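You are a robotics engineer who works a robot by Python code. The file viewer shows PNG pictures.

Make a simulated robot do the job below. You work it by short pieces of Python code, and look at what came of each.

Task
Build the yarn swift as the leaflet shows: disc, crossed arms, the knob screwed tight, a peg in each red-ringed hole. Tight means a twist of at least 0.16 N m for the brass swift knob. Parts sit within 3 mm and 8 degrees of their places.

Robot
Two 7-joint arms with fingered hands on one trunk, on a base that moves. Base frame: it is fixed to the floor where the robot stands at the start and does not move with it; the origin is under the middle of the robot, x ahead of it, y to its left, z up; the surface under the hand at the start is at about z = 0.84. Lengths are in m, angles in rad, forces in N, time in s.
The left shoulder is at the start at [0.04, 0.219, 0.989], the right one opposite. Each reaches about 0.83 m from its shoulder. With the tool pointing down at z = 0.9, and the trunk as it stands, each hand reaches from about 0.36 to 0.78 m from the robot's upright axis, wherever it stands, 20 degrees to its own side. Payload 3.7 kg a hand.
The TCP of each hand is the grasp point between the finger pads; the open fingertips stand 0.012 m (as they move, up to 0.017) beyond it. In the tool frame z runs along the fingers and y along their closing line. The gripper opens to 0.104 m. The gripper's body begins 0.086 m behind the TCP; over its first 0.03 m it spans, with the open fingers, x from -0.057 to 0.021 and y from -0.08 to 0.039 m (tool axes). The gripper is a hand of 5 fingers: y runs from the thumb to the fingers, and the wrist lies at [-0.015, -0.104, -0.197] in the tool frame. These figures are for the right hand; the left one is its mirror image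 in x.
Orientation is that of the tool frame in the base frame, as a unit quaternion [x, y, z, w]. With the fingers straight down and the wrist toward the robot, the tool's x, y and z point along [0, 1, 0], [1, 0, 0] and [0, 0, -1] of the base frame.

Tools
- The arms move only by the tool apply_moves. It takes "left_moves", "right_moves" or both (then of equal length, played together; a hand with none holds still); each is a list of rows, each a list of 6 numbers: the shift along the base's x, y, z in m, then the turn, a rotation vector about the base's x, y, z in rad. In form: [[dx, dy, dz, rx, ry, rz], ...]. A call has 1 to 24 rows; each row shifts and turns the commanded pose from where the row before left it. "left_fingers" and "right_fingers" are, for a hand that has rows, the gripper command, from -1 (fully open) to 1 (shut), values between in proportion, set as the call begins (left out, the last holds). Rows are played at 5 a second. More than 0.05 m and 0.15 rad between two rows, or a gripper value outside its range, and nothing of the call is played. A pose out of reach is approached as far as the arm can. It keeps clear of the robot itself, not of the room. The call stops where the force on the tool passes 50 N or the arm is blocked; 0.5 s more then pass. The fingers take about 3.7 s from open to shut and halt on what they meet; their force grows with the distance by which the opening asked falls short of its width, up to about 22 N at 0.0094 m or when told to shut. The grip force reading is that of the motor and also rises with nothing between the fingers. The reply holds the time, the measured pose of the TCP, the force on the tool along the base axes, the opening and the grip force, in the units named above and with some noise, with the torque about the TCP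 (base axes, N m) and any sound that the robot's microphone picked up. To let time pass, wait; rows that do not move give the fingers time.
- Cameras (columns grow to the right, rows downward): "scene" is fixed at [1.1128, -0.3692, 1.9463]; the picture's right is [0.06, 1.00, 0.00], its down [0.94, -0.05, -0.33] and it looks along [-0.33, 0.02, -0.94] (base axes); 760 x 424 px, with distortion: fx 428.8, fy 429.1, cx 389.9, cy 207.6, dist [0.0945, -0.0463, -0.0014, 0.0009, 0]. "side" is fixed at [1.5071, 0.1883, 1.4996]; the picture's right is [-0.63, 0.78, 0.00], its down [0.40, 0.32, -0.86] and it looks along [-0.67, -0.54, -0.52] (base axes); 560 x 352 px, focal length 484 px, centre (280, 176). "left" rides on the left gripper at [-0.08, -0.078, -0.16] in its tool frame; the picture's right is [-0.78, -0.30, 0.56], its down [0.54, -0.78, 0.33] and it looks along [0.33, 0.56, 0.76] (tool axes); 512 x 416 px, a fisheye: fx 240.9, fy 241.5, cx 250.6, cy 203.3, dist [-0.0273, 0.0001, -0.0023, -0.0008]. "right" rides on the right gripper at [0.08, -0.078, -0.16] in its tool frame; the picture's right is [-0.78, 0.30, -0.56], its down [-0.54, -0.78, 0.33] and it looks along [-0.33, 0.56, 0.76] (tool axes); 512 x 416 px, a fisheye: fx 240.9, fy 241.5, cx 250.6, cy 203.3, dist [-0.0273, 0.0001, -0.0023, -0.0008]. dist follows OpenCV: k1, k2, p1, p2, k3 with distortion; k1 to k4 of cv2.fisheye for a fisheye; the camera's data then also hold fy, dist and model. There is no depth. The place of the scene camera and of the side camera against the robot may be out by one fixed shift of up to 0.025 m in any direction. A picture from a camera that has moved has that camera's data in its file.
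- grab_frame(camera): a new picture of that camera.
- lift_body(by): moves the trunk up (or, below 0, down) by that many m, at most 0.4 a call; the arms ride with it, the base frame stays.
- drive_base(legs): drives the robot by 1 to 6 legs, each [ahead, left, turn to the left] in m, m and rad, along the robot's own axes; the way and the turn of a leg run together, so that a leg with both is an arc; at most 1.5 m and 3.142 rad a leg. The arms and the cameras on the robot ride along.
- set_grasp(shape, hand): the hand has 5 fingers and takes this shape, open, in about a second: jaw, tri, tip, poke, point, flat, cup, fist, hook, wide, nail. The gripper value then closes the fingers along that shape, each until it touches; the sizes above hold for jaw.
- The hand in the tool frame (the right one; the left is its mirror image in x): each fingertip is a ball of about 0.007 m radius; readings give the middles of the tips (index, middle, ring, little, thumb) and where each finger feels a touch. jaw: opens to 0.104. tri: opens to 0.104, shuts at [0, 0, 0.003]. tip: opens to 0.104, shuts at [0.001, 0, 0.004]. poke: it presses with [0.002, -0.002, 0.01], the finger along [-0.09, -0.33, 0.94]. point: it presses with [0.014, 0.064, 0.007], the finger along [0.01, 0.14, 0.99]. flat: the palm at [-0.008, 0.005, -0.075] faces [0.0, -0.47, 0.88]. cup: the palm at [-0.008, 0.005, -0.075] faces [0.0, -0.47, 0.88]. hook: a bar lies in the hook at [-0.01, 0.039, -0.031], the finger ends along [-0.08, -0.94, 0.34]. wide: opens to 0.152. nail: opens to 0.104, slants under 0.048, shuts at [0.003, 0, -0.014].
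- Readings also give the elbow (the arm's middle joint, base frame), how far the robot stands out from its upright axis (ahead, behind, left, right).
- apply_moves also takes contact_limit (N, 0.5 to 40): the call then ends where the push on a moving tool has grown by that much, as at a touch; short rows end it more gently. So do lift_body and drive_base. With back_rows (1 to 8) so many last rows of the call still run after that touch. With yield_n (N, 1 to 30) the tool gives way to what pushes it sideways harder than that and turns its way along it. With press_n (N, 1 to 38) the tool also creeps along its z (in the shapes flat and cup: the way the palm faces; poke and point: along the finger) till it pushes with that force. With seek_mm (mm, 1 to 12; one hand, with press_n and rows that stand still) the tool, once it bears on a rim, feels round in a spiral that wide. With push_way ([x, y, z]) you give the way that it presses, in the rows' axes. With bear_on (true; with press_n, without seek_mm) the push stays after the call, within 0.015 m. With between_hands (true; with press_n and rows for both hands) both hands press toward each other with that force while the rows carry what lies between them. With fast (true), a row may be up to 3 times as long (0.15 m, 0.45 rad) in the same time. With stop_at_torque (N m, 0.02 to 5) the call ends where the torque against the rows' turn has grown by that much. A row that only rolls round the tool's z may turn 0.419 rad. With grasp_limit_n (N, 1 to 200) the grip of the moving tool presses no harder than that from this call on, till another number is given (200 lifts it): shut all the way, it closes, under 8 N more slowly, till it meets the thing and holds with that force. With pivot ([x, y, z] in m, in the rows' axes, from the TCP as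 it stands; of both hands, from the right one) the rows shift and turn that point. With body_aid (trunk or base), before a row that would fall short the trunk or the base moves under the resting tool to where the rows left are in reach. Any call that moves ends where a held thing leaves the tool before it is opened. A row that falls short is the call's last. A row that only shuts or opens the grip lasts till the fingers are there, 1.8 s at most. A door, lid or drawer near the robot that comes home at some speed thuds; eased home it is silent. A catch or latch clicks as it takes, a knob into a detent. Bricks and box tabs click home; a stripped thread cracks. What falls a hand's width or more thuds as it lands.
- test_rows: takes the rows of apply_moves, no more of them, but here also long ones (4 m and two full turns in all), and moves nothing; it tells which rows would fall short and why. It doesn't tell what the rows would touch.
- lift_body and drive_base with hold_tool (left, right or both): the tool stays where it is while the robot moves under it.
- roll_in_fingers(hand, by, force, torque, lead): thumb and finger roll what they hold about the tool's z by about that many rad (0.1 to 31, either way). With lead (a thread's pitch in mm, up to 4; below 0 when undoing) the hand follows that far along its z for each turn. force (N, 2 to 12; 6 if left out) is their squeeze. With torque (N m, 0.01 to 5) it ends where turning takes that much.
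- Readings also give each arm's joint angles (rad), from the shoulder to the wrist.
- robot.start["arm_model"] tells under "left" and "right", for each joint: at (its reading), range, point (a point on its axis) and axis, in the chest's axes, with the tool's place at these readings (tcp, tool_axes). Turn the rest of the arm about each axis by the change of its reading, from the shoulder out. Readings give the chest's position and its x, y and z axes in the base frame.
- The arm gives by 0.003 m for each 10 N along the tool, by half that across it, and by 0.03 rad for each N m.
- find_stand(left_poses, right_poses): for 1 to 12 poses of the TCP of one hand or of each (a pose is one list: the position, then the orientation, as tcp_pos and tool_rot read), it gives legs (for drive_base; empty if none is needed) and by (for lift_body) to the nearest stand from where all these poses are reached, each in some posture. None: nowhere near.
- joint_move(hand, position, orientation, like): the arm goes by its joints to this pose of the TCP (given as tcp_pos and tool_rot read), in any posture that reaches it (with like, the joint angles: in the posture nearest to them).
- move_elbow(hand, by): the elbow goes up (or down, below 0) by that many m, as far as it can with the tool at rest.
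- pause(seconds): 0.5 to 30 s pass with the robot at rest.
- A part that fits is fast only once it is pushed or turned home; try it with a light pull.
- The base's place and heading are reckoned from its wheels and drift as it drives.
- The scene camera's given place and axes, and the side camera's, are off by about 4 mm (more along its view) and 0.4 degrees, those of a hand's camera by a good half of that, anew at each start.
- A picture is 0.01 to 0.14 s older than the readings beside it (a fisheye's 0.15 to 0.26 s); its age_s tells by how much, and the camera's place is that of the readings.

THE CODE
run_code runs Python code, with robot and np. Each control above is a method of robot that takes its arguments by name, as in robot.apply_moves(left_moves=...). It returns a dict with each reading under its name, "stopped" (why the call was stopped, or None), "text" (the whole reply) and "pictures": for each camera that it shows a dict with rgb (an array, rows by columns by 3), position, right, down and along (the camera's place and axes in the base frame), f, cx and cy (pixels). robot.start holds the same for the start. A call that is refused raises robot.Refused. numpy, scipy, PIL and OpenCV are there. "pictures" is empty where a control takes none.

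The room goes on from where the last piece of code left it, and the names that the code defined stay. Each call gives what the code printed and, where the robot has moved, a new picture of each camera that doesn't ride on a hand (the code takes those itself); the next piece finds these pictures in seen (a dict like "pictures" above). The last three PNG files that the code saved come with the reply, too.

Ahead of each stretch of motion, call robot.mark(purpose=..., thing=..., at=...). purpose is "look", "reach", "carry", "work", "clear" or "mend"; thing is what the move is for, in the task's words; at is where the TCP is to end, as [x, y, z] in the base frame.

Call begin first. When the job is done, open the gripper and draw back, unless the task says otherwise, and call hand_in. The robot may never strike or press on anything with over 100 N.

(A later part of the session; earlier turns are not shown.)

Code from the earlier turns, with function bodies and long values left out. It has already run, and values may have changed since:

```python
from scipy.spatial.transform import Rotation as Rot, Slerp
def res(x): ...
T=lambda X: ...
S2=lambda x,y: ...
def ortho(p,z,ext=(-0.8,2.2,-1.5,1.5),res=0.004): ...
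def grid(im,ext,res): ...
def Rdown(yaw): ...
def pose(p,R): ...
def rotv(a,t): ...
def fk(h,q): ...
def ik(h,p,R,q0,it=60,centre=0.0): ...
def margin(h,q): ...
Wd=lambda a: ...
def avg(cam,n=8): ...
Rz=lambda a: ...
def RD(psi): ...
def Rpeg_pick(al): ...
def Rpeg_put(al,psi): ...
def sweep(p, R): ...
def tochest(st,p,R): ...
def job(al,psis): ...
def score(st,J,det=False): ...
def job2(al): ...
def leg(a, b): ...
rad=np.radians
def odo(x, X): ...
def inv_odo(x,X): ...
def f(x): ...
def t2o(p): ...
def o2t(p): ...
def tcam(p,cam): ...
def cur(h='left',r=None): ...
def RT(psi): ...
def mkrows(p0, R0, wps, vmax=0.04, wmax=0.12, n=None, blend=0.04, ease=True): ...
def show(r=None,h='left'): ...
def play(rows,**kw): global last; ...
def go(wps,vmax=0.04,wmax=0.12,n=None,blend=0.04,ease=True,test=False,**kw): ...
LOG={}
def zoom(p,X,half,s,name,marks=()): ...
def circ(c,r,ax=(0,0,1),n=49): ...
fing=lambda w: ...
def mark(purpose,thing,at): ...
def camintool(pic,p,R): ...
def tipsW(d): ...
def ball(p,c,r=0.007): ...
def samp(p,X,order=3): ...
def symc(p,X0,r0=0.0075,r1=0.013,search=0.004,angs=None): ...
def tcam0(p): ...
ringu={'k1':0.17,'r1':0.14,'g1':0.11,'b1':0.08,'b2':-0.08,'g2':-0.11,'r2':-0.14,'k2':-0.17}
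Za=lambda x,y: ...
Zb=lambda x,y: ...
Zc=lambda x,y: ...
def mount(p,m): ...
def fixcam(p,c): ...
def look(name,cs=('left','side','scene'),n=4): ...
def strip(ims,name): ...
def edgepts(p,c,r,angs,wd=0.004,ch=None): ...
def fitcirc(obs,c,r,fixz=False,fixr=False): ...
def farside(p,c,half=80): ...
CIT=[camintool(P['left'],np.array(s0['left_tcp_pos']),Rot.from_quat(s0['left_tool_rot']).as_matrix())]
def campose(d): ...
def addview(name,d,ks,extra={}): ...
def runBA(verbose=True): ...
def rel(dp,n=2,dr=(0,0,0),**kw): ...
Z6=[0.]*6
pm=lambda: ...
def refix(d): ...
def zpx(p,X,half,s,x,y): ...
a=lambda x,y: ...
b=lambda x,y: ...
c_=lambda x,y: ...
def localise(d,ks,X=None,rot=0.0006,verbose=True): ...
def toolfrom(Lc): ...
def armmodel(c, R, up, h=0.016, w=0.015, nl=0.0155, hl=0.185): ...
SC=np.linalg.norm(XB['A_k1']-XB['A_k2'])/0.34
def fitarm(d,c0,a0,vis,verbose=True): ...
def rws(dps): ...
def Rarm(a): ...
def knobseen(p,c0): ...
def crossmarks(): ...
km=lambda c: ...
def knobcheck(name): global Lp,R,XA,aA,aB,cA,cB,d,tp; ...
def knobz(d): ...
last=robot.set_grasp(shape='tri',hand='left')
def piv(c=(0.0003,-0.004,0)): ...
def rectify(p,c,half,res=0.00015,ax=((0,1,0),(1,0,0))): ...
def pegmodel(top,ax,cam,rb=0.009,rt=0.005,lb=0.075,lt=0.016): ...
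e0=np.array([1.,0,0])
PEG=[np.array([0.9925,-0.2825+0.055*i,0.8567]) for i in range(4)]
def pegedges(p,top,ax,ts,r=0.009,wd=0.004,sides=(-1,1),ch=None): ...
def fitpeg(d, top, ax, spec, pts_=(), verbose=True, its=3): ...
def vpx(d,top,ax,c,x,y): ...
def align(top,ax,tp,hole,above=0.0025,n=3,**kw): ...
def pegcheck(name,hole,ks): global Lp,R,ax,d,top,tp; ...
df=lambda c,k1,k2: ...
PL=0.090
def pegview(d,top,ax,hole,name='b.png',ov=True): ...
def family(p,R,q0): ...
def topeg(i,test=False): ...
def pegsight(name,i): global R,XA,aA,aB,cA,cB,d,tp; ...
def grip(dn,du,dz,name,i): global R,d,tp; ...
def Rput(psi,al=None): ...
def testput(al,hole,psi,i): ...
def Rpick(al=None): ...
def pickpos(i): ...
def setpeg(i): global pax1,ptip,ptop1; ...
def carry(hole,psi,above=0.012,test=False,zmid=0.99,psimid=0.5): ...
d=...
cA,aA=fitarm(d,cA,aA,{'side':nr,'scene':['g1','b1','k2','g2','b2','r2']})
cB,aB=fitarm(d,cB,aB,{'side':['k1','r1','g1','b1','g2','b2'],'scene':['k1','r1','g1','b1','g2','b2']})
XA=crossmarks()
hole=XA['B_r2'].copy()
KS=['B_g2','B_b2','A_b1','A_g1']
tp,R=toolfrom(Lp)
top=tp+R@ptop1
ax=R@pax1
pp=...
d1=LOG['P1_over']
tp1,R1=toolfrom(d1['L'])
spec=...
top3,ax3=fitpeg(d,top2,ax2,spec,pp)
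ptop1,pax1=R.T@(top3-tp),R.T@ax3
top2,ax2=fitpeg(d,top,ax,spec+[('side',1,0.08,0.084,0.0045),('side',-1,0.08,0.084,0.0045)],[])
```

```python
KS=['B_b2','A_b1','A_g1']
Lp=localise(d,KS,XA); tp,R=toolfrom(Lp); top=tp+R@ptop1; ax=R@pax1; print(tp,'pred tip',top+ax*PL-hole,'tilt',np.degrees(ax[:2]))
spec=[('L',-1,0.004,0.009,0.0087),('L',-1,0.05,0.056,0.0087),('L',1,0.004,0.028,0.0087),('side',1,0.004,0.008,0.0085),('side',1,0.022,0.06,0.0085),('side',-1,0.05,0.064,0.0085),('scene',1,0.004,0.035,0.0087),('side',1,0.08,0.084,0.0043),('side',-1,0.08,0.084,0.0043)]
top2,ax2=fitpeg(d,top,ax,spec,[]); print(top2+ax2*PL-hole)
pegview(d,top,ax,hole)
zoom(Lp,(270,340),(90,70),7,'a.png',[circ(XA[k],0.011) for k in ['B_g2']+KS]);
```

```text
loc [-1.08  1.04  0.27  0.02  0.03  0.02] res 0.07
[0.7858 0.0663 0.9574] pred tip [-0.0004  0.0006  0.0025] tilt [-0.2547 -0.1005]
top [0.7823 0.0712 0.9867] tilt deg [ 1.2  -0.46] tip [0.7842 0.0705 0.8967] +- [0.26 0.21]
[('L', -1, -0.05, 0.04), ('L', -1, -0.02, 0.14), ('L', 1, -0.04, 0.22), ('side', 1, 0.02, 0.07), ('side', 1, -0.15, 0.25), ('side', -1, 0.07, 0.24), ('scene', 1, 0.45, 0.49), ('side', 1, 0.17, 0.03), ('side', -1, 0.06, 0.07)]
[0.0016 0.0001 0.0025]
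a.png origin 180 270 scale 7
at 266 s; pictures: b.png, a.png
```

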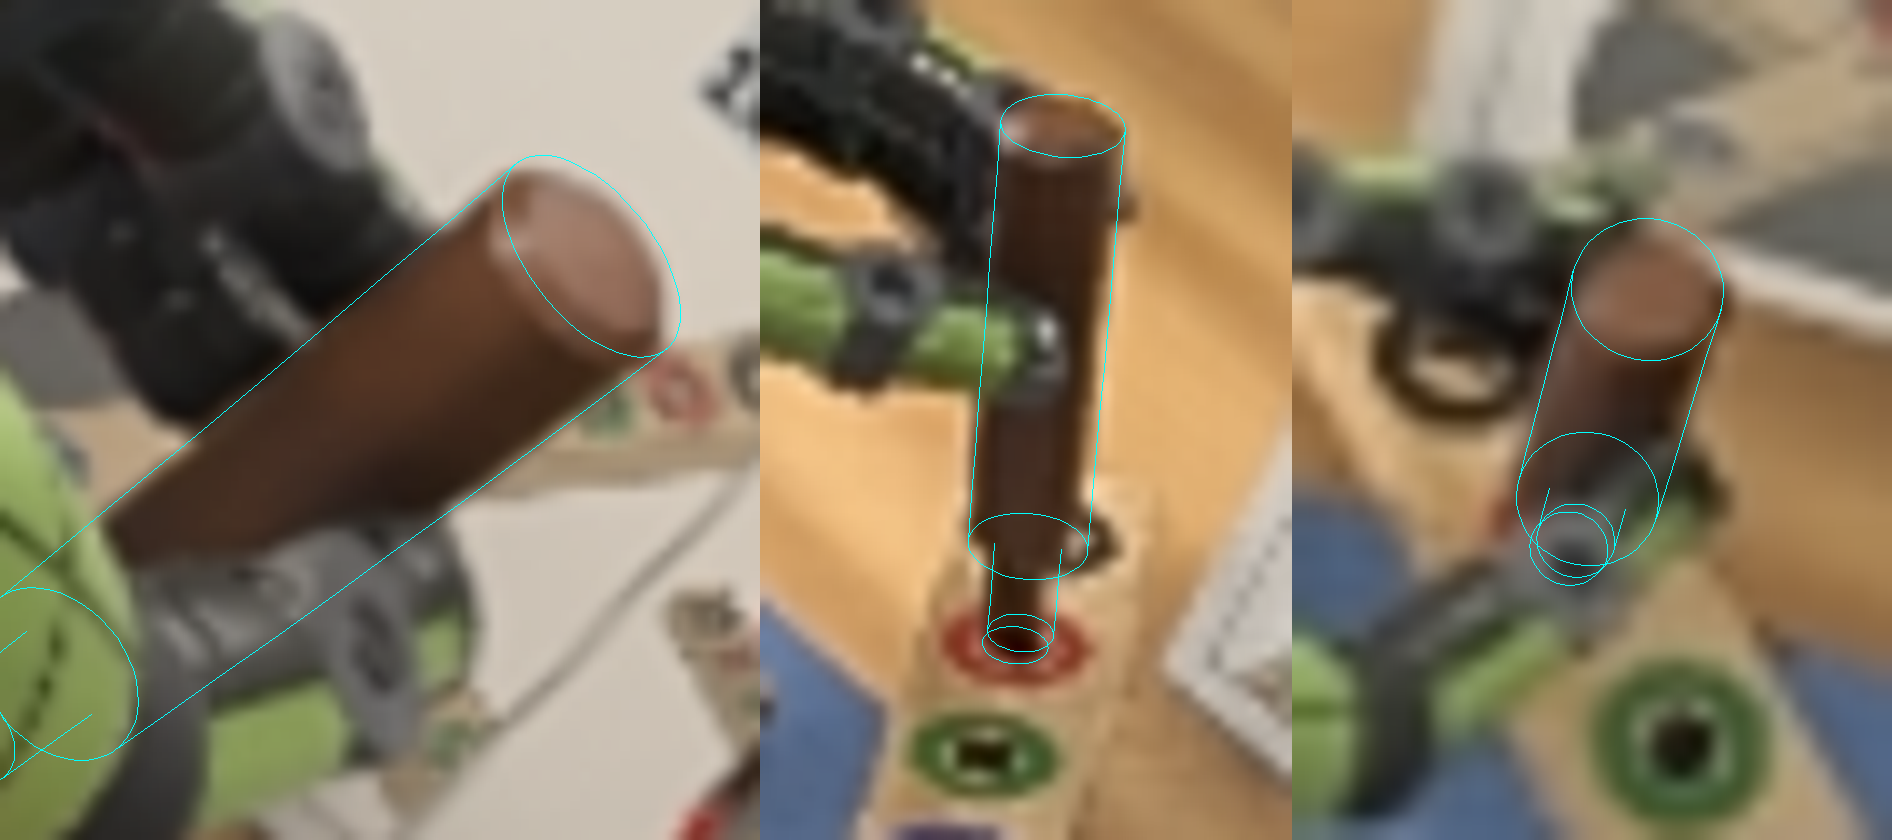

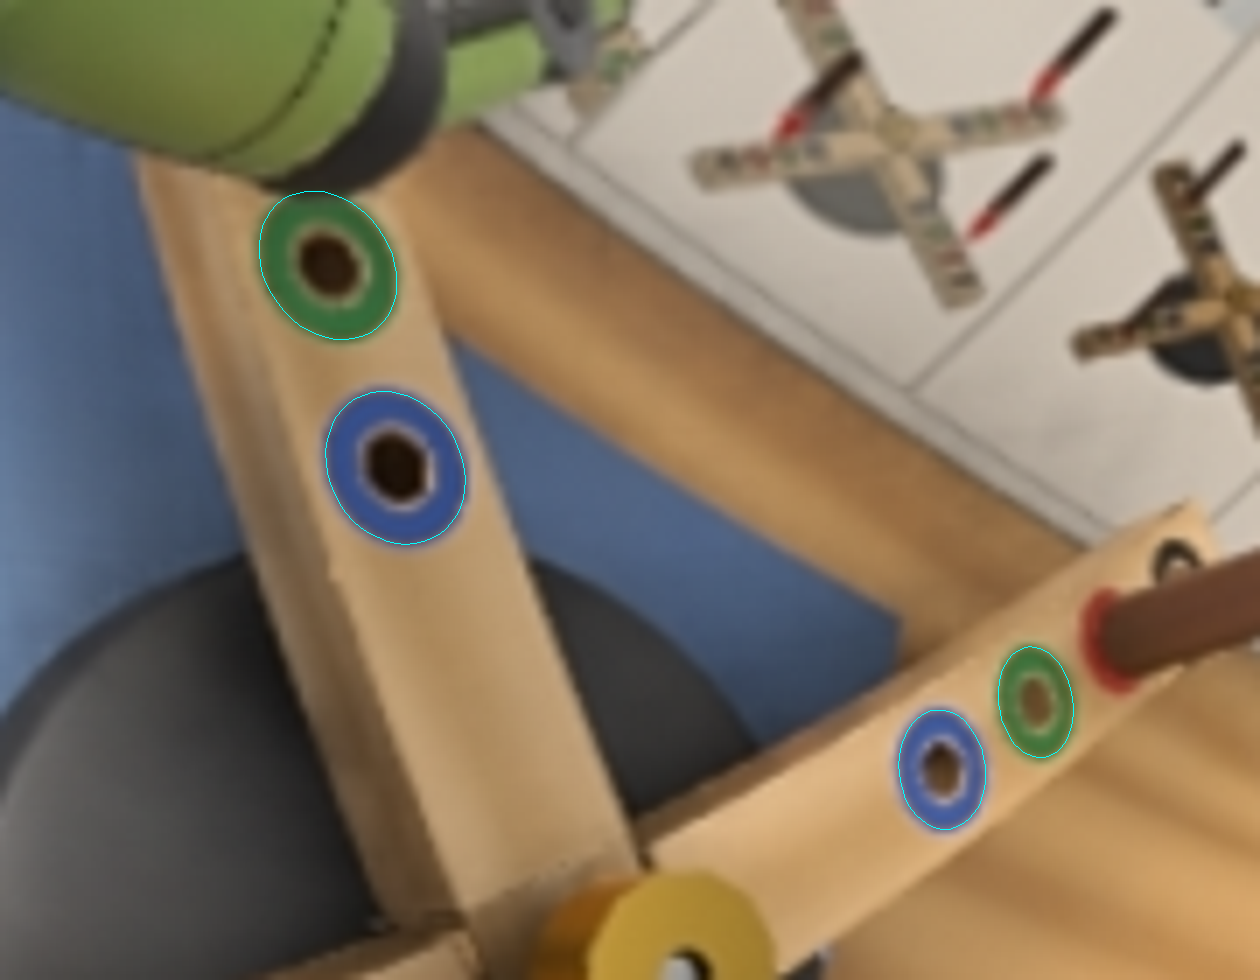

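```python
play(rws([[-0.001,-0.0002,-0.0012]]+[[0,0,-0.003]]*5+[[0,0,-0.002],[0,0,-0.001]]),contact_limit=4)
d=look('P2_in',n=4)
cA2,aA2=fitarm(d,cA,aA,{'side':['g1','b1','g2','b2','r2'],'scene':['g1','b1','g2','b2','r2']})
cB2,aB2=fitarm(d,cB,aB,{'side':['k1','r1','g1','b1','g2','b2'],'scene':['k1','r1','g1','b1','g2','b2']})
X2={**{'A_'+k:cA2+aA2*v*SC for k,v in ringu.items()},**{'B_'+k:cB2+aB2*v*SC for k,v in ringu.items()}}
Lp=localise(d,KS,X2); tp,R=toolfrom(Lp); top=tp+R@ptop1; ax=R@pax1; print(tp,'pred top',top-X2['B_r2'],'tilt',np.degrees(ax[:2]),X2['B_r2'])
pegview(d,top,ax,X2['B_r2']);pegview(d,top,ax,hole,'c.png',False)
```

```text
t 268.1 stop None | pos [0.786  0.0659 0.9386] z [-0.6509  0.7094 -0.2702] y [-0.7347 -0.6783 -0.0111]
  F [-0.2364  0.4518  0.6   ] M [ 0.0056 -0.0192  0.01  ] w 0.0115 gf 5.0 tri q [0.469, 0.833, -0.586, 1.457, -0.155, -0.37, 2.543] elbow [ 1.2604 -0.1319  1.0064]
  tips [[-0.0099, 0.0121, 0.0053], [0.0091, 0.0123, 0.0037], [0.0252, -0.0041, -0.0636], [0.0373, -0.0053, -0.0705], [0.0001, -0.016, 0.0035]]
   left_touch: [[-0.0088, 0.0048, 0.0042], [0.0096, 0.0059, 0.0053], -, -, [-0.0001, -0.0106, 0.004]] | left joints allow a turn about the tool's z of: [1.571, -2.443] | robot x, y, heading: [1.5402, -0.2778, 2.652] | chest position: [1.5337, -0.2807, 1.1974]
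arm centre [0.8812 0.1694 0.8943] yaw 134.89 pitch -0.11 res 0.16 0.07
arm centre [0.8813 0.169  0.8946] yaw 45.72 pitch 0.09 res 0.12 0.06
loc [ 0.59  1.48  0.31 -0.13 -0.04 -0.39] res 0.23
[0.7855 0.0663 0.9383] pred top [-0.0014  0.0021  0.0733] tilt [-0.2638 -0.0886] [0.7837 0.0689 0.8943]
at 268 s; pictures: scene, side, b.png, c.png
```

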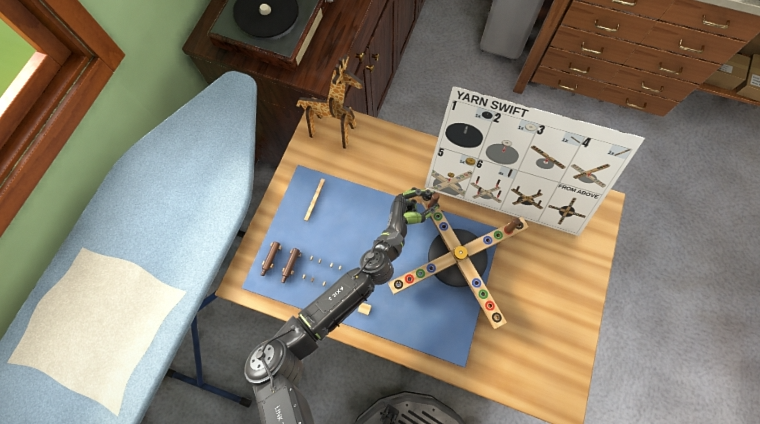

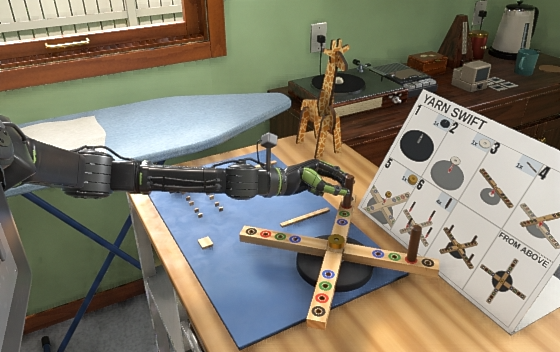

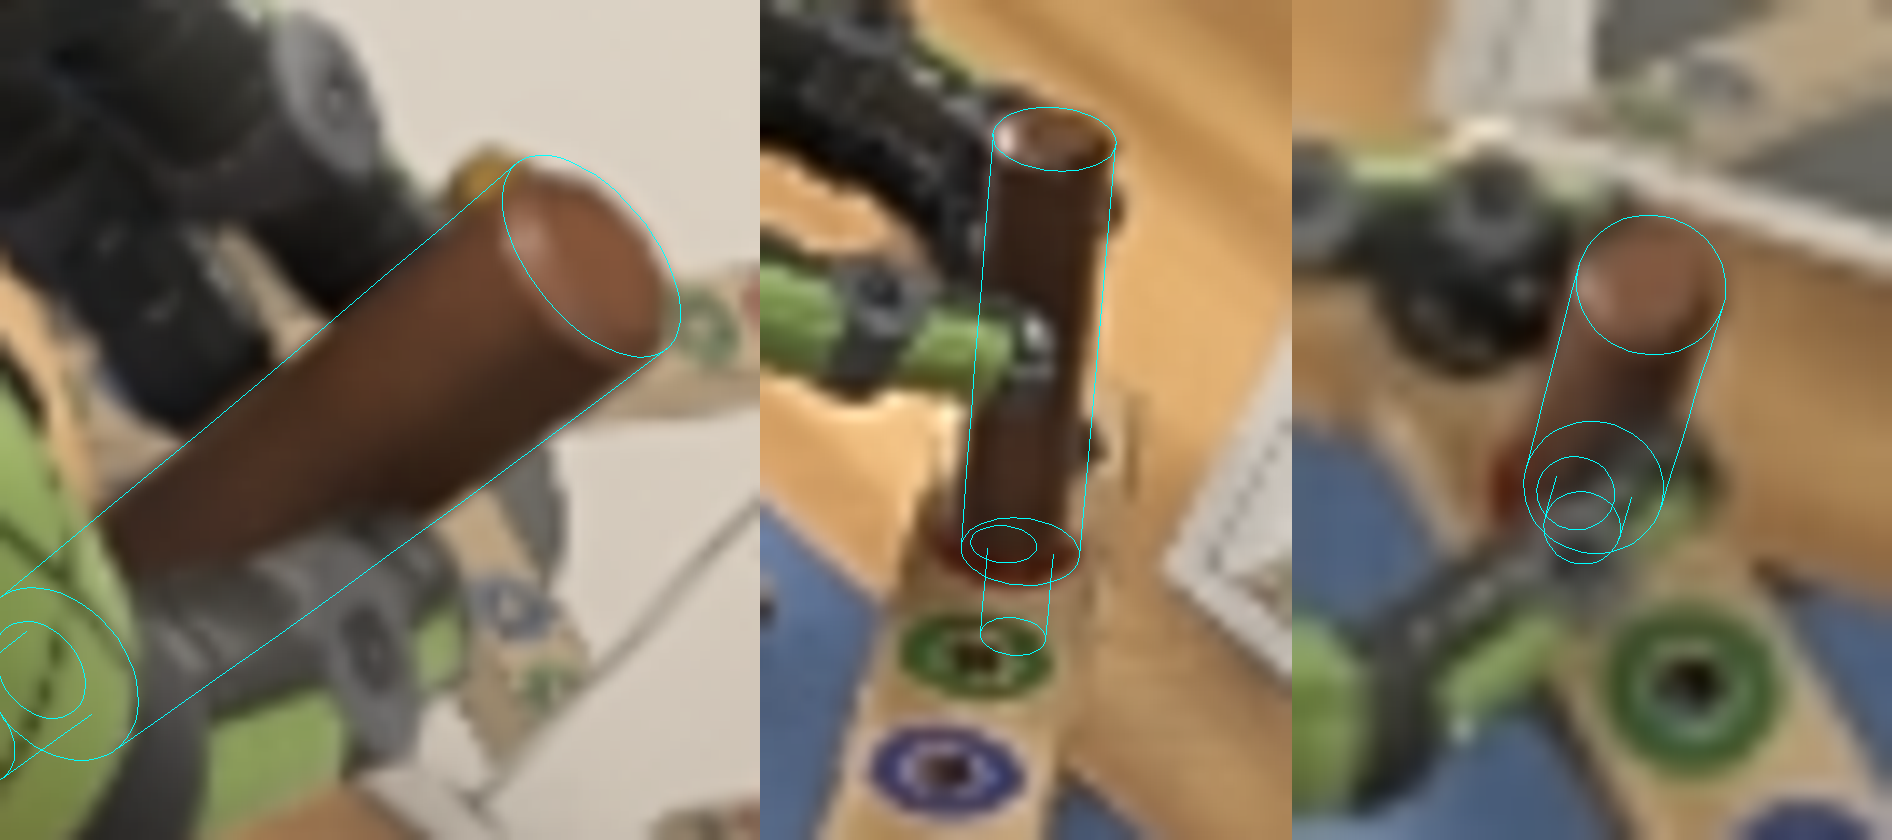

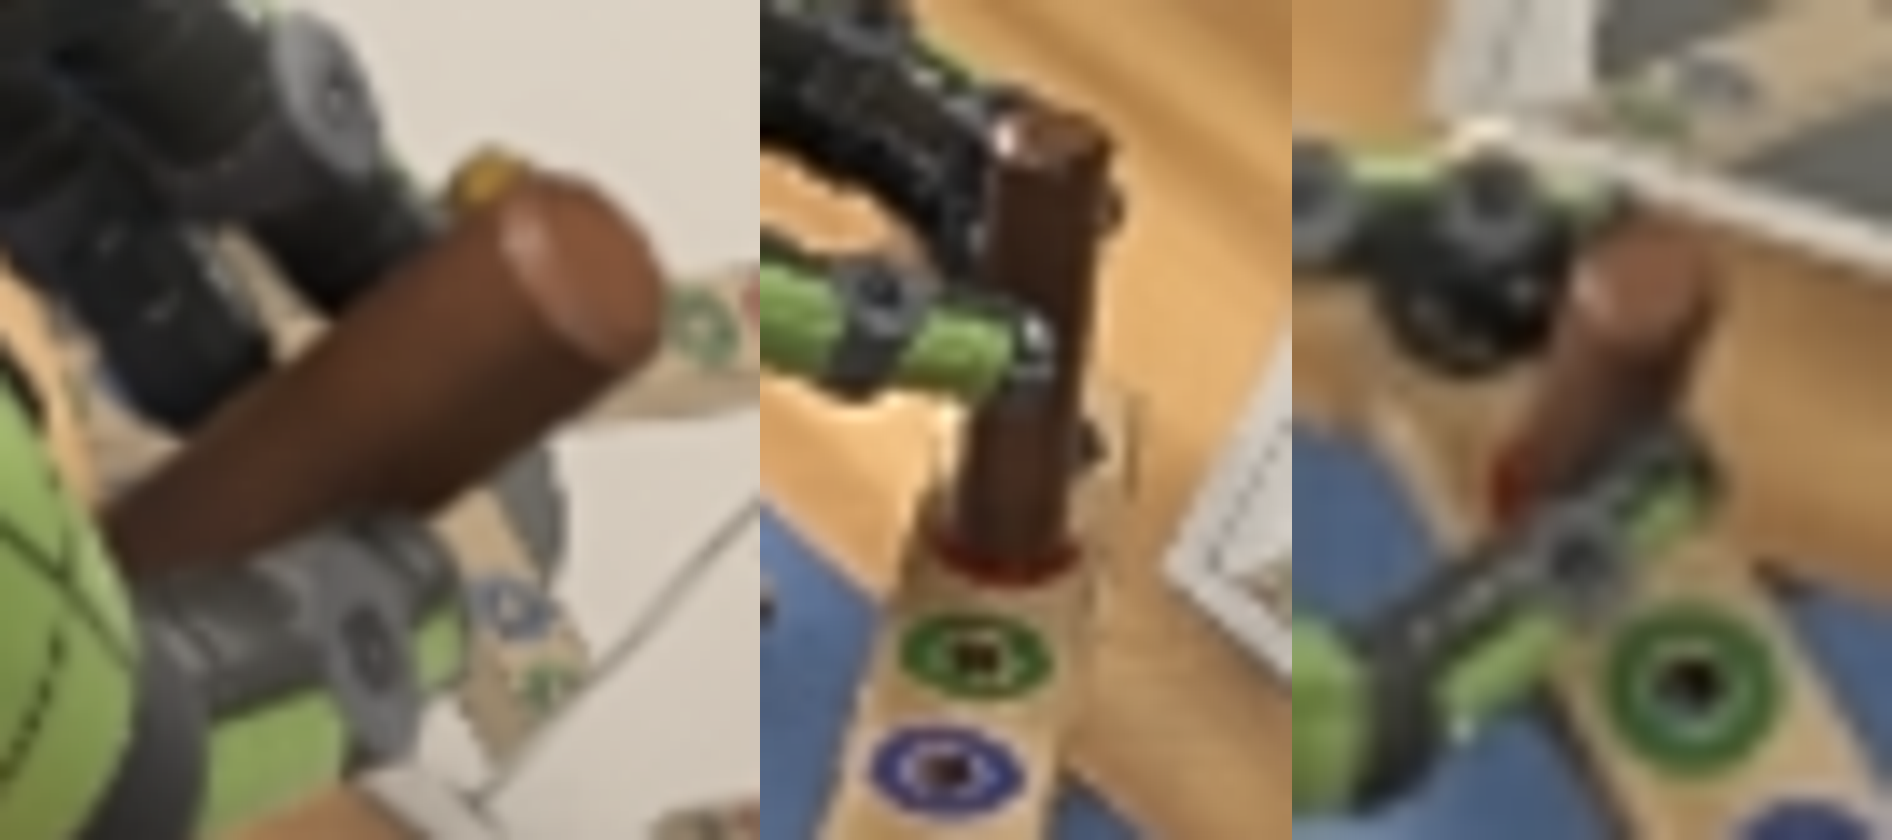

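```python
mark('work','peg',cur()[0]-[0,0,0.0025])
play(rws([[0.0002,-0.0004,-0.0015],[0.0002,-0.0002,-0.001]]),contact_limit=4)
d=look('P2_home',n=4)
def incheck(d,key,KS,va,vb):
    global cA2,aA2,cB2,aB2,X2,Lp,tp,R,top,ax
    cA2,aA2=fitarm(d,cA,aA,va); cB2,aB2=fitarm(d,cB,aB,vb)
    X2={**{'A_'+k:cA2+aA2*v*SC for k,v in ringu.items()},**{'B_'+k:cB2+aB2*v*SC for k,v in ringu.items()}}
    Lp=localise(d,KS,X2); tp,R=toolfrom(Lp); top=tp+R@ptop1; ax=R@pax1; print(tp,'pred top',top-X2[key],'tilt',np.degrees(ax[:2]),X2[key])
    pegview(d,top,ax,X2[key]);pegview(d,top,ax,hole,'c.png',False)
both=lambda l:{'side':l,'scene':l}
incheck(d,'B_r2',KS,both(['g1','b1','g2','b2','r2']),both(['k1','r1','g1','b1','g2','b2']))
```

```text
t 268.9 stop None | pos [0.7852 0.0658 0.9364] z [-0.6509  0.7094 -0.2702] y [-0.7347 -0.6783 -0.0111]
  F [-0.0679 -0.1241  1.3   ] M [ 0.018 -0.026  0.01 ] w 0.0115 gf 4.8 tri q [0.466, 0.827, -0.581, 1.45, -0.162, -0.363, 2.545] elbow [ 1.258  -0.1271  1.0051]
  tips [[-0.0089, 0.0109, 0.0052], [0.0091, 0.0123, 0.0037], [0.0252, -0.0041, -0.0636], [0.0373, -0.0053, -0.0705], [0.0001, -0.016, 0.0035]]
   left_touch: [[-0.0088, 0.0066, 0.0039], [0.0091, 0.006, 0.0046], -, -, [-0.0002, -0.011, 0.0048]] | left joints allow a turn about the tool's z of: [1.571, -2.443] | robot x, y, heading: [1.5402, -0.2778, 2.652] | chest position: [1.5337, -0.2806, 1.1974]
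arm centre [0.8811 0.1694 0.8943] yaw 134.92 pitch -0.11 res 0.18 0.07
arm centre [0.881  0.1688 0.8949] yaw 45.55 pitch 1.35 res 0.1 0.06
loc [-0.17  0.91 -0.45 -0.06 -0.02 -0.06] res 0.07
[0.7848 0.0657 0.9358] pred top [-0.0016  0.0014  0.0735] tilt [-0.1597 -0.0774] [0.7832 0.069  0.8916]
at 269 s; pictures: scene, side, b.png, c.png
```

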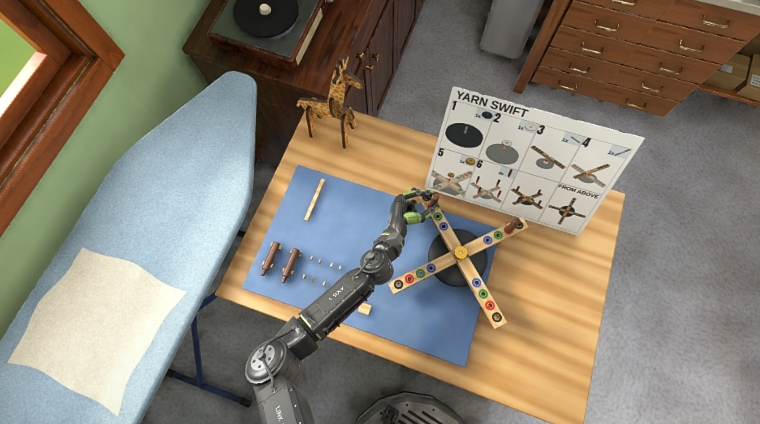

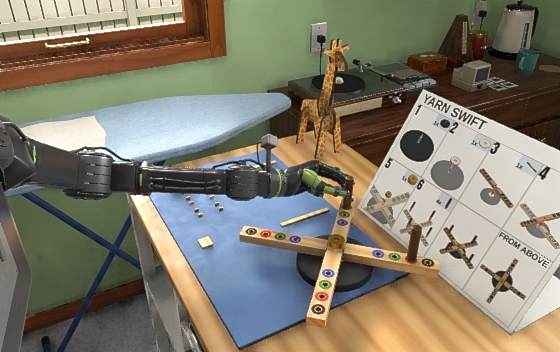

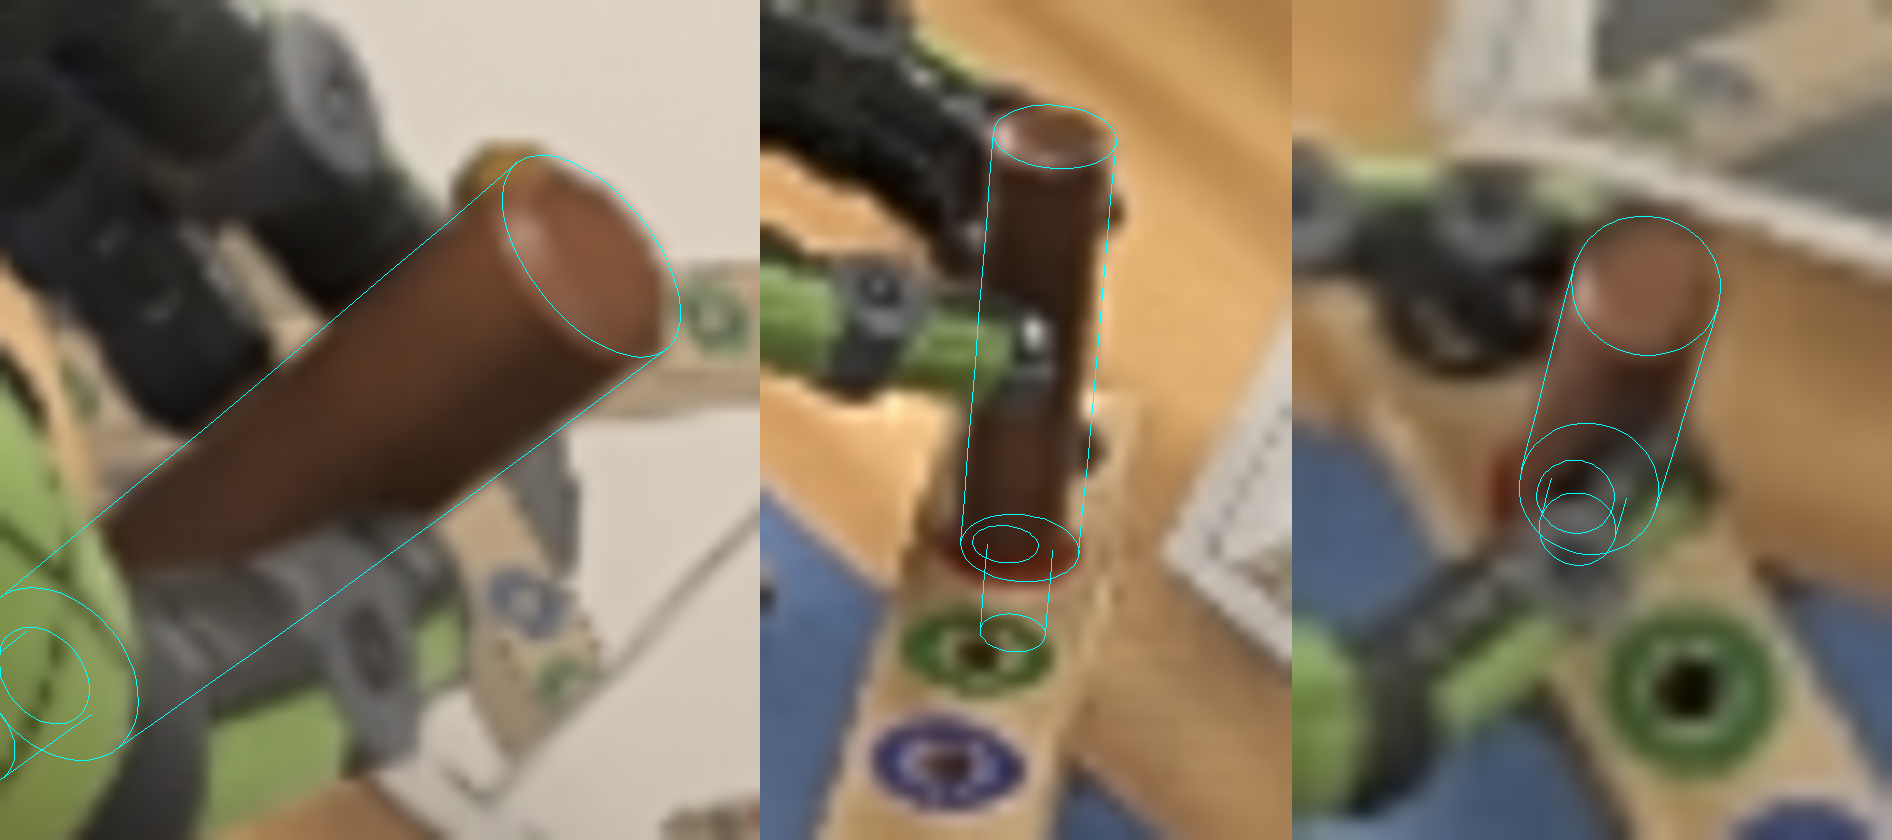

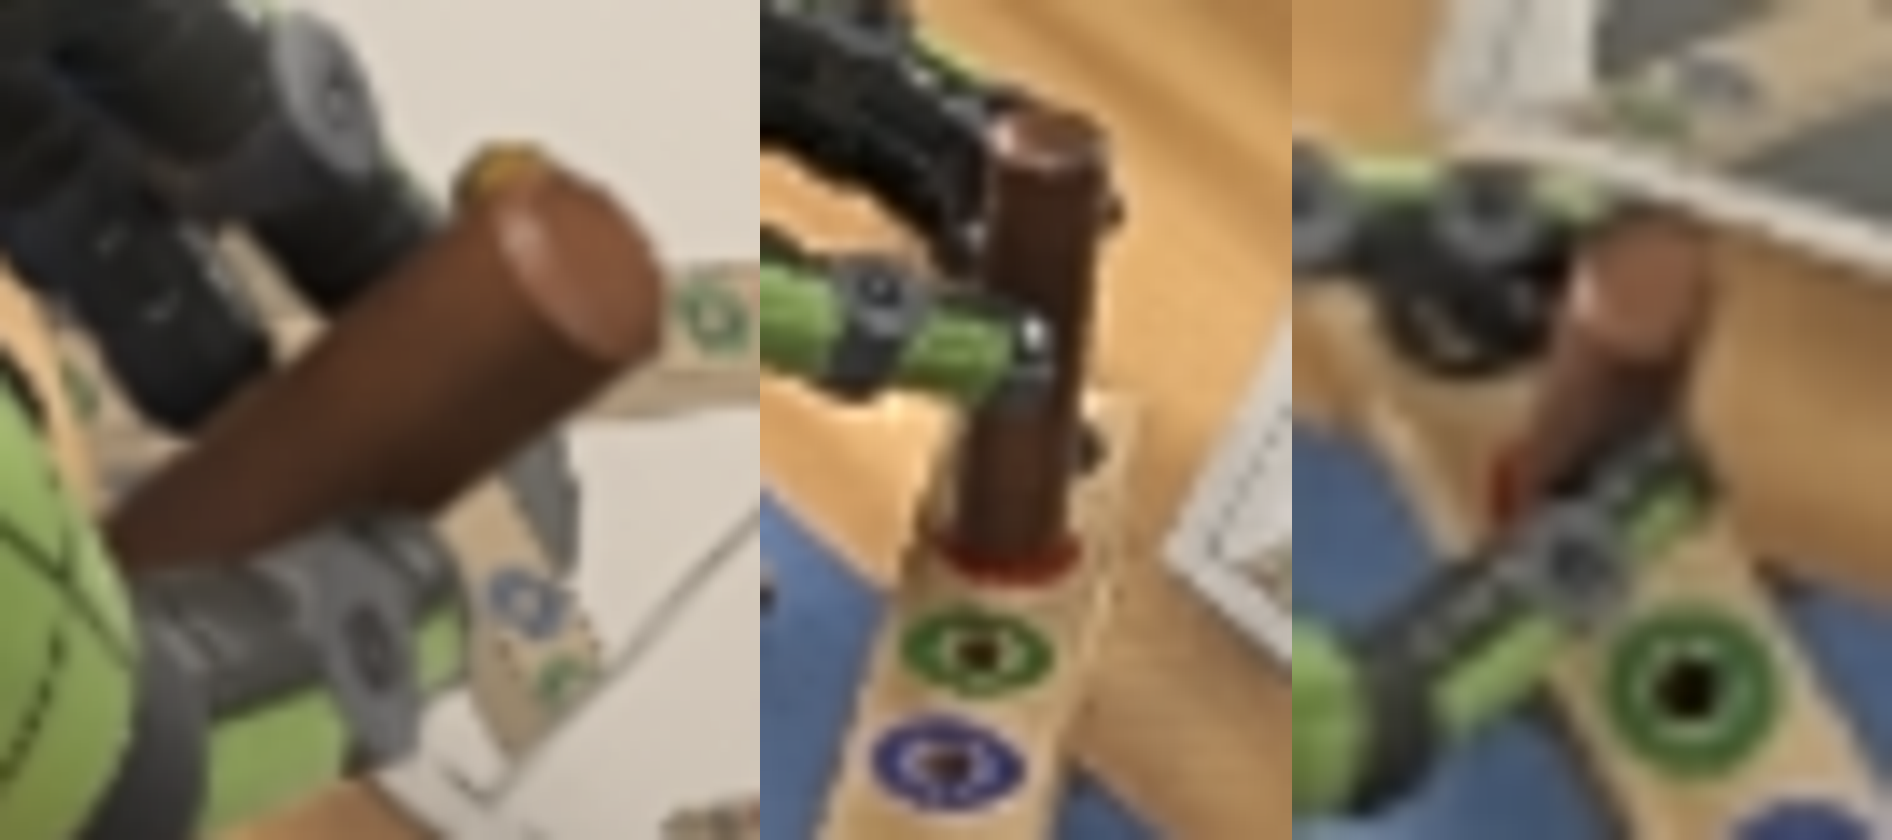

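```python
def Rgrip(): return rotv([1,0,0],-rad(4))@Rpick()
def pickpos(i): return np.array([1.0222,PEG[i][1]-0.002,0.8612])
def topeg(i,test=False,back=0.03,zmid=1.02):
    p,R=cur(); zh=R[:,2]*[1,1,0]; zh/=np.linalg.norm(zh)
    w0=p-zh*back+[0,0,0.07]; w2=pickpos(i)+[0,0.005,0.08]; mid=0.5*(w0+w2); mid[2]=zmid
    wps=[(w0,R),(mid,Slerp([0,1],Rot.from_matrix([R,Rgrip()]))(0.5).as_matrix()),(w2,Rgrip()),(pickpos(i)+[0,0,0.024],Rgrip())]
    rows=mkrows(p,R,wps,0.04,0.125,None,0.02); t=robot.test_rows(left_moves=rows)['text']; print(len(rows),t.split('\n')[0])
    if test or not t.startswith('every row'): print(t); return False
    mark('reach','peg',pickpos(i)); play(rows); return True
mark('clear','peg',cur()[0]+[0,0,0.003])
play(rws([[0,0,0.002],[0,0,0.001]]+[[0,0,0]]*3),left_fingers=fing(0.034))
if last['left_grip_width']>0.03 and not last.get('left_touch') and topeg(1):
    pegsight('P3_hi',1)
    cA,aA=fitarm(d,cA,aA,both(['g1','b1','k2','g2','b2','r2'])); cB,aB=fitarm(d,cB,aB,both(['k1','r1','g1','b1','g2','b2'])); XA=crossmarks(); print(XA['B_r1'])
```

```text
t 270.4 stop None | pos [0.7859 0.065  0.9387] z [-0.6509  0.7094 -0.2702] y [-0.7347 -0.6783 -0.0111]
  F [ 0.7561 -0.0913 -0.1   ] M [ 0.026  0.018 -0.01 ] w 0.0334 gf 0.0 tri q [0.468, 0.836, -0.583, 1.463, -0.154, -0.372, 2.541] elbow [ 1.2592 -0.1333  1.0083]
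  tips [[-0.0087, 0.0245, 0.005], [0.0096, 0.0232, 0.0041], [0.0257, -0.0069, -0.056], [0.0361, -0.0086, -0.0628], [-0.0002, -0.0248, 0.0035]]
   left_mean force: [-0.01, -0.11, 0.02] | left joints allow a turn about the tool's z of: [1.571, -2.443] | robot x, y, heading: [1.5402, -0.2778, 2.652] | chest position: [1.5336, -0.2807, 1.1974]
20 every row is in reach
t 274.8 stop None | pos [ 1.0212 -0.2303  0.8862] z [ 0.2262 -0.0626 -0.9721] y [ 0.0045 -0.9979  0.0653]
  F [ 0.1429  1.2921 -0.5   ] M [ 0.022 -0.004 -0.01 ] w 0.0334 gf 0.0 tri q [0.796, 1.243, -0.958, 1.477, 0.759, -1.871, 1.841] elbow [ 1.2676 -0.2024  1.1265]
  tips [[-0.0087, 0.0245, 0.005], [0.0096, 0.0232, 0.0041], [0.0258, -0.0069, -0.0555], [0.0361, -0.0086, -0.0628], [-0.0002, -0.0248, 0.0035]]
   left joints allow a turn about the tool's z of: [3.142, -1.396] | robot x, y, heading: [1.5402, -0.2778, 2.652] | chest position: [1.5361, -0.2812, 1.1975]
tcp [ 1.0213 -0.232   0.8859] [ 1.0212 -0.2303  0.8862]
0 -0.55 -2.16
1 -2.06 -2.85
arm centre [0.8812 0.1693 0.8943] yaw 134.88 pitch -0.11 res 0.18 0.06
arm centre [0.8814 0.1691 0.8945] yaw 45.36 pitch -0.05 res 0.13 0.05
[0.9796 0.2686 0.8944]
at 275 s; pictures: scene, side, a.png
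```

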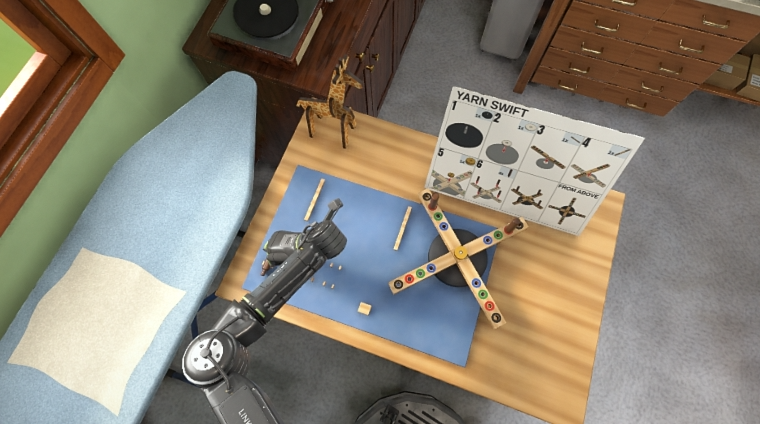

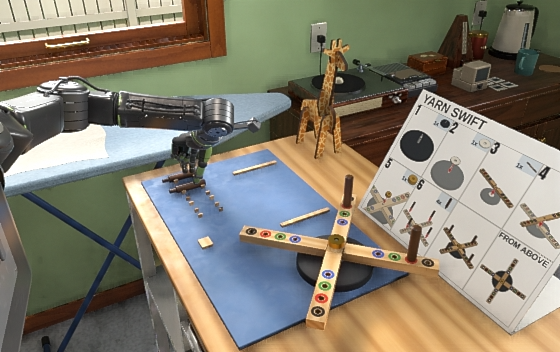

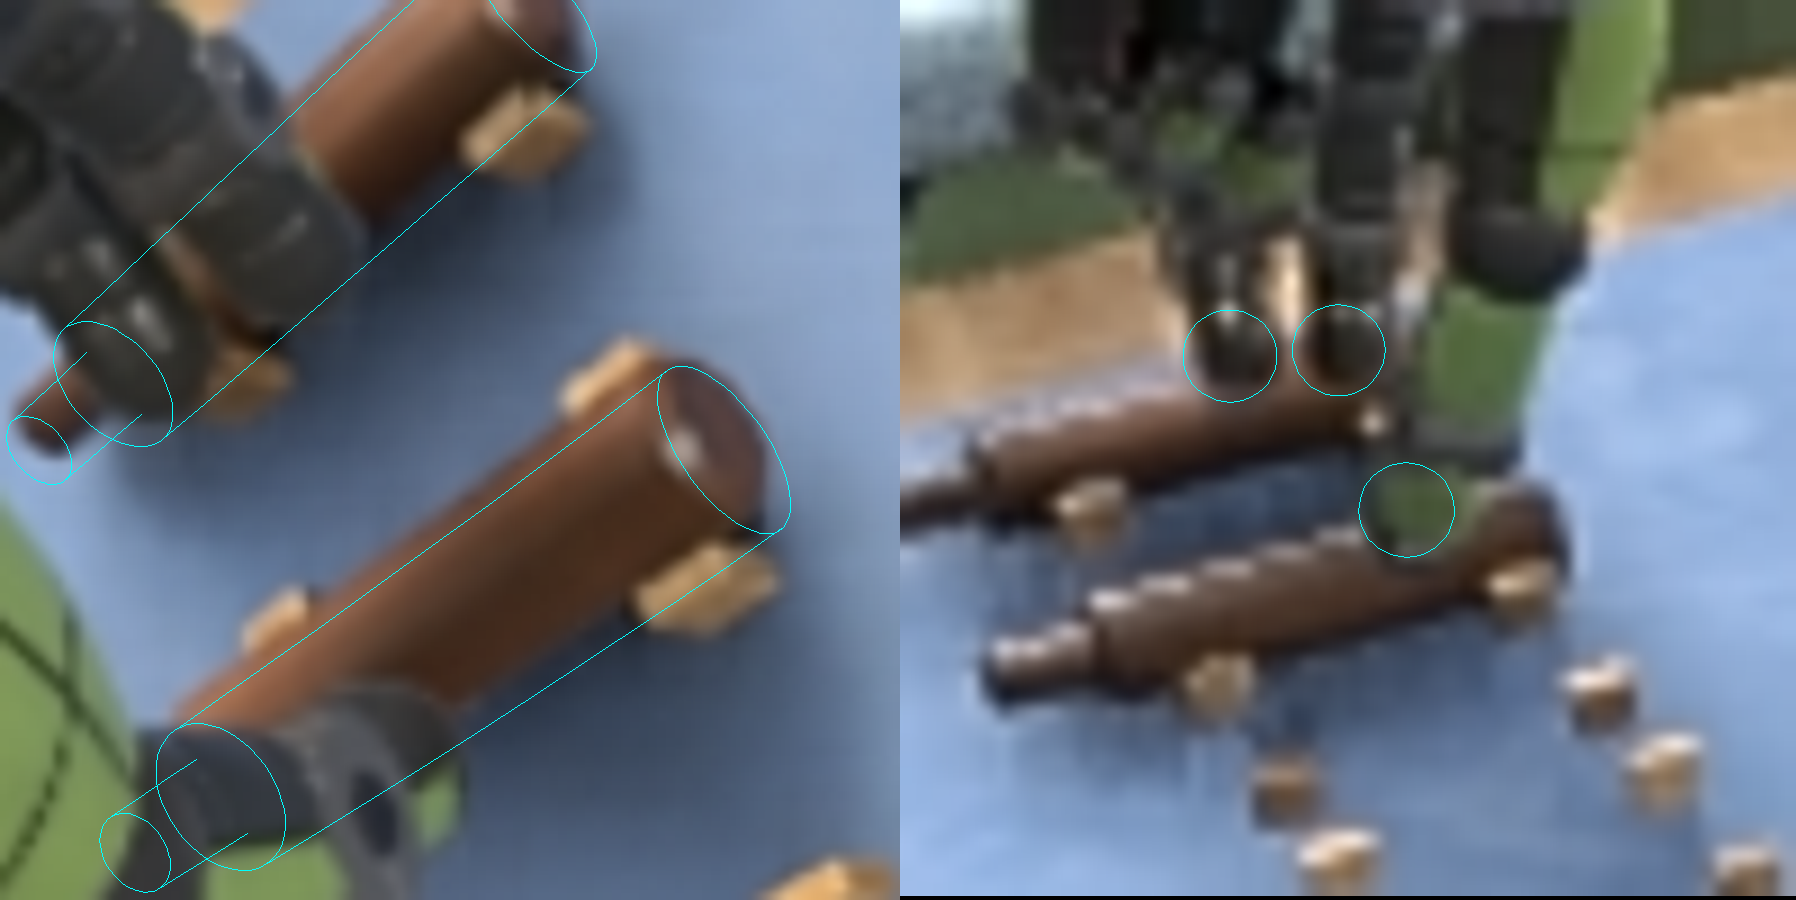

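```python
def grip(dn,du,name,i):
    global d,tp,R
    play(rws([[dn/2,du/2,-0.005]]*2+[[0,0,-0.005]]*2+[[0,0,-0.003],[0,0,-0.0015],[0,0,-0.001]]),contact_limit=2.5)
    play([Z6],left_fingers=1.0,grasp_limit_n=7)
    d=look(name,cs=('left','side'),n=3); CIT.append(camintool(d['raw_left'],*d['pose']))
    tp,R=toolfrom(d['left']); tw=np.array(d['r']['left_fingertips'])@R.T+tp; print(tp)
    print([None if t is None else np.round(cur()[0]+cur()[1]@np.array(t),4) for t in d['r'].get('left_touch',[])])
    strip([zoom(d['left'],(260,240),50,9,None,pegmodel(PEG[i],e0,d['left'],lb=0.074)),zoom(LOG['P2_grip2']['left'],(260,240),50,9,None)],'a.png')
grip(0.0006,0.0016,'P3_grip',1)
setpeg(1); hole=XA['B_r1'].copy()
carry(hole,-65,test=True,zmid=1.0)
```

```text
t 276.8 stop stopped in row 7 (left hand): the force on the tool changed by as much as was asked; the commanded pose now lies on the row's line, as far along as the tool got | pos [ 1.0225 -0.2281  0.863 ] z [ 0.2259 -0.0606 -0.9723] y [ 0.0047 -0.998   0.0633]
  F [-0.4564  0.4916  1.1   ] M [0.0412 0.0016 0.04  ] w 0.034 gf 0.1 tri q [0.757, 1.218, -0.967, 1.454, 0.749, -1.829, 1.869] elbow [ 1.2653 -0.2034  1.1144]
  tips [[-0.0087, 0.0245, 0.005], [0.0096, 0.0232, 0.0041], [0.0258, -0.0069, -0.0555], [0.0361, -0.0086, -0.0628], [-0.0002, -0.0248, 0.0035]]
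   left_touch: [-, -, -, -, [-0.0042, -0.0288, 0.0121]] | left joints allow a turn about the tool's z of: [3.142, -1.222] | robot x, y, heading: [1.5402, -0.2778, 2.652] | chest position: [1.5363, -0.2811, 1.1975] | stopped in row 7 (left hand): the force on the tool changed by as much as was asked; the commanded pose now lies on the row's line, as far along as the tool got
t 278.5 stop None | pos [ 1.0224 -0.2285  0.8626] z [ 0.2262 -0.0626 -0.9721] y [ 0.0045 -0.9979  0.0653]
  F [-0.1592 -0.8801  0.5   ] M [-0.0316  0.0012  0.    ] w 0.0122 gf 6.7 tri q [0.757, 1.218, -0.967, 1.452, 0.747, -1.829, 1.869] elbow [ 1.2653 -0.2034  1.1144]
  tips [[-0.0089, 0.0127, 0.0039], [0.009, 0.0121, 0.0031], [0.025, -0.0067, -0.0599], [0.036, -0.0069, -0.0666], [0.0003, -0.0155, 0.0034]]
   left_mean force: [-0.1, -0.36, 0.55] | left_touch: [[-0.0097, 0.0071, 0.0045], [0.009, 0.0071, 0.0052], -, -, [0.0002, -0.0099, 0.0031]] | left joints allow a turn about the tool's z of: [3.142, -1.222] | robot x, y, heading: [1.5402, -0.2778, 2.652] | chest position: [1.5361, -0.2814, 1.1975]
[ 1.022  -0.2281  0.8614]
[array([ 1.014 , -0.2361,  0.8565]), array([ 1.0324, -0.2358,  0.86  ]), None, None, array([ 1.0233, -0.2188,  0.859 ])]
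[-0.0298  0.0008 -0.0021] [0.974  0.0011 0.2266]
24 every row is in reach
tip [ 1.0828 -0.2281  0.8943] palm [ 1.0655 -0.2225  0.9705] wrist [ 0.993  -0.1111  1.0878]
tip [ 1.0811 -0.2133  0.9029] palm [ 1.0675 -0.2096  0.9799] wrist [ 1.0039 -0.0998  1.1038]
tip [ 1.0776 -0.1862  0.9094] palm [ 1.0705 -0.1863  0.9874] wrist [ 1.0237 -0.0806  1.1219]
tip [ 1.0735 -0.1588  0.9159] palm [ 1.0727 -0.163   0.9941] wrist [ 1.0433 -0.063   1.1375]
tip [ 1.0689 -0.1309  0.9224] palm [ 1.0742 -0.1397  1.    ] wrist [ 1.0623 -0.0468  1.1506]
tip [ 1.0637 -0.1027  0.929 ] palm [ 1.0747 -0.1162  1.0054] wrist [ 1.0806 -0.0318  1.1612]
tip [ 1.058  -0.0739  0.9358] palm [ 1.0744 -0.0925  1.0101] wrist [ 1.0977 -0.0178  1.1692]
tip [ 1.0519 -0.0447  0.9428] palm [ 1.0731 -0.0685  1.0144] wrist [ 1.1136 -0.0046  1.1747]
tip [ 1.0454 -0.0151  0.9501] palm [ 1.0709 -0.044   1.0183] wrist [1.1279 0.0081 1.1779]
tip [1.0385 0.0151 0.9535] palm [ 1.0677 -0.0192  1.0176] wrist [1.1404 0.0203 1.1744]
tip [1.0314 0.0457 0.9504] palm [1.0636 0.0062 1.01  ] wrist [1.1509 0.0325 1.162 ]
tip [1.024  0.0768 0.9475] palm [1.0585 0.0322 1.0019] wrist [1.1593 0.0448 1.1473]
tip [1.0165 0.1083 0.9451] palm [1.0526 0.0588 0.9939] wrist [1.1653 0.0574 1.1308]
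tip [1.0089 0.1403 0.9432] palm [1.0459 0.0861 0.9861] wrist [1.169  0.0706 1.1127]
tip [1.0013 0.1726 0.9419] palm [1.0383 0.1142 0.9785] wrist [1.1701 0.0846 1.0933]
tip [0.9937 0.2054 0.9411] palm [1.0301 0.1429 0.9713] wrist [1.1688 0.0996 1.0729]
tip [0.9862 0.2384 0.941 ] palm [1.0212 0.1724 0.9646] wrist [1.1649 0.1158 1.0517]
tip [0.9804 0.2648 0.9343] palm [1.0137 0.1964 0.9527] wrist [1.1599 0.1296 1.0275]
tip [0.9796 0.2686 0.9164] palm [1.0127 0.1998 0.934 ] wrist [1.1591 0.1316 1.0071]
tip [0.9796 0.2686 0.9064] palm [1.0127 0.1998 0.924 ] wrist [1.1591 0.1316 0.997 ]
at 279 s; pictures: scene, side, a.png
```

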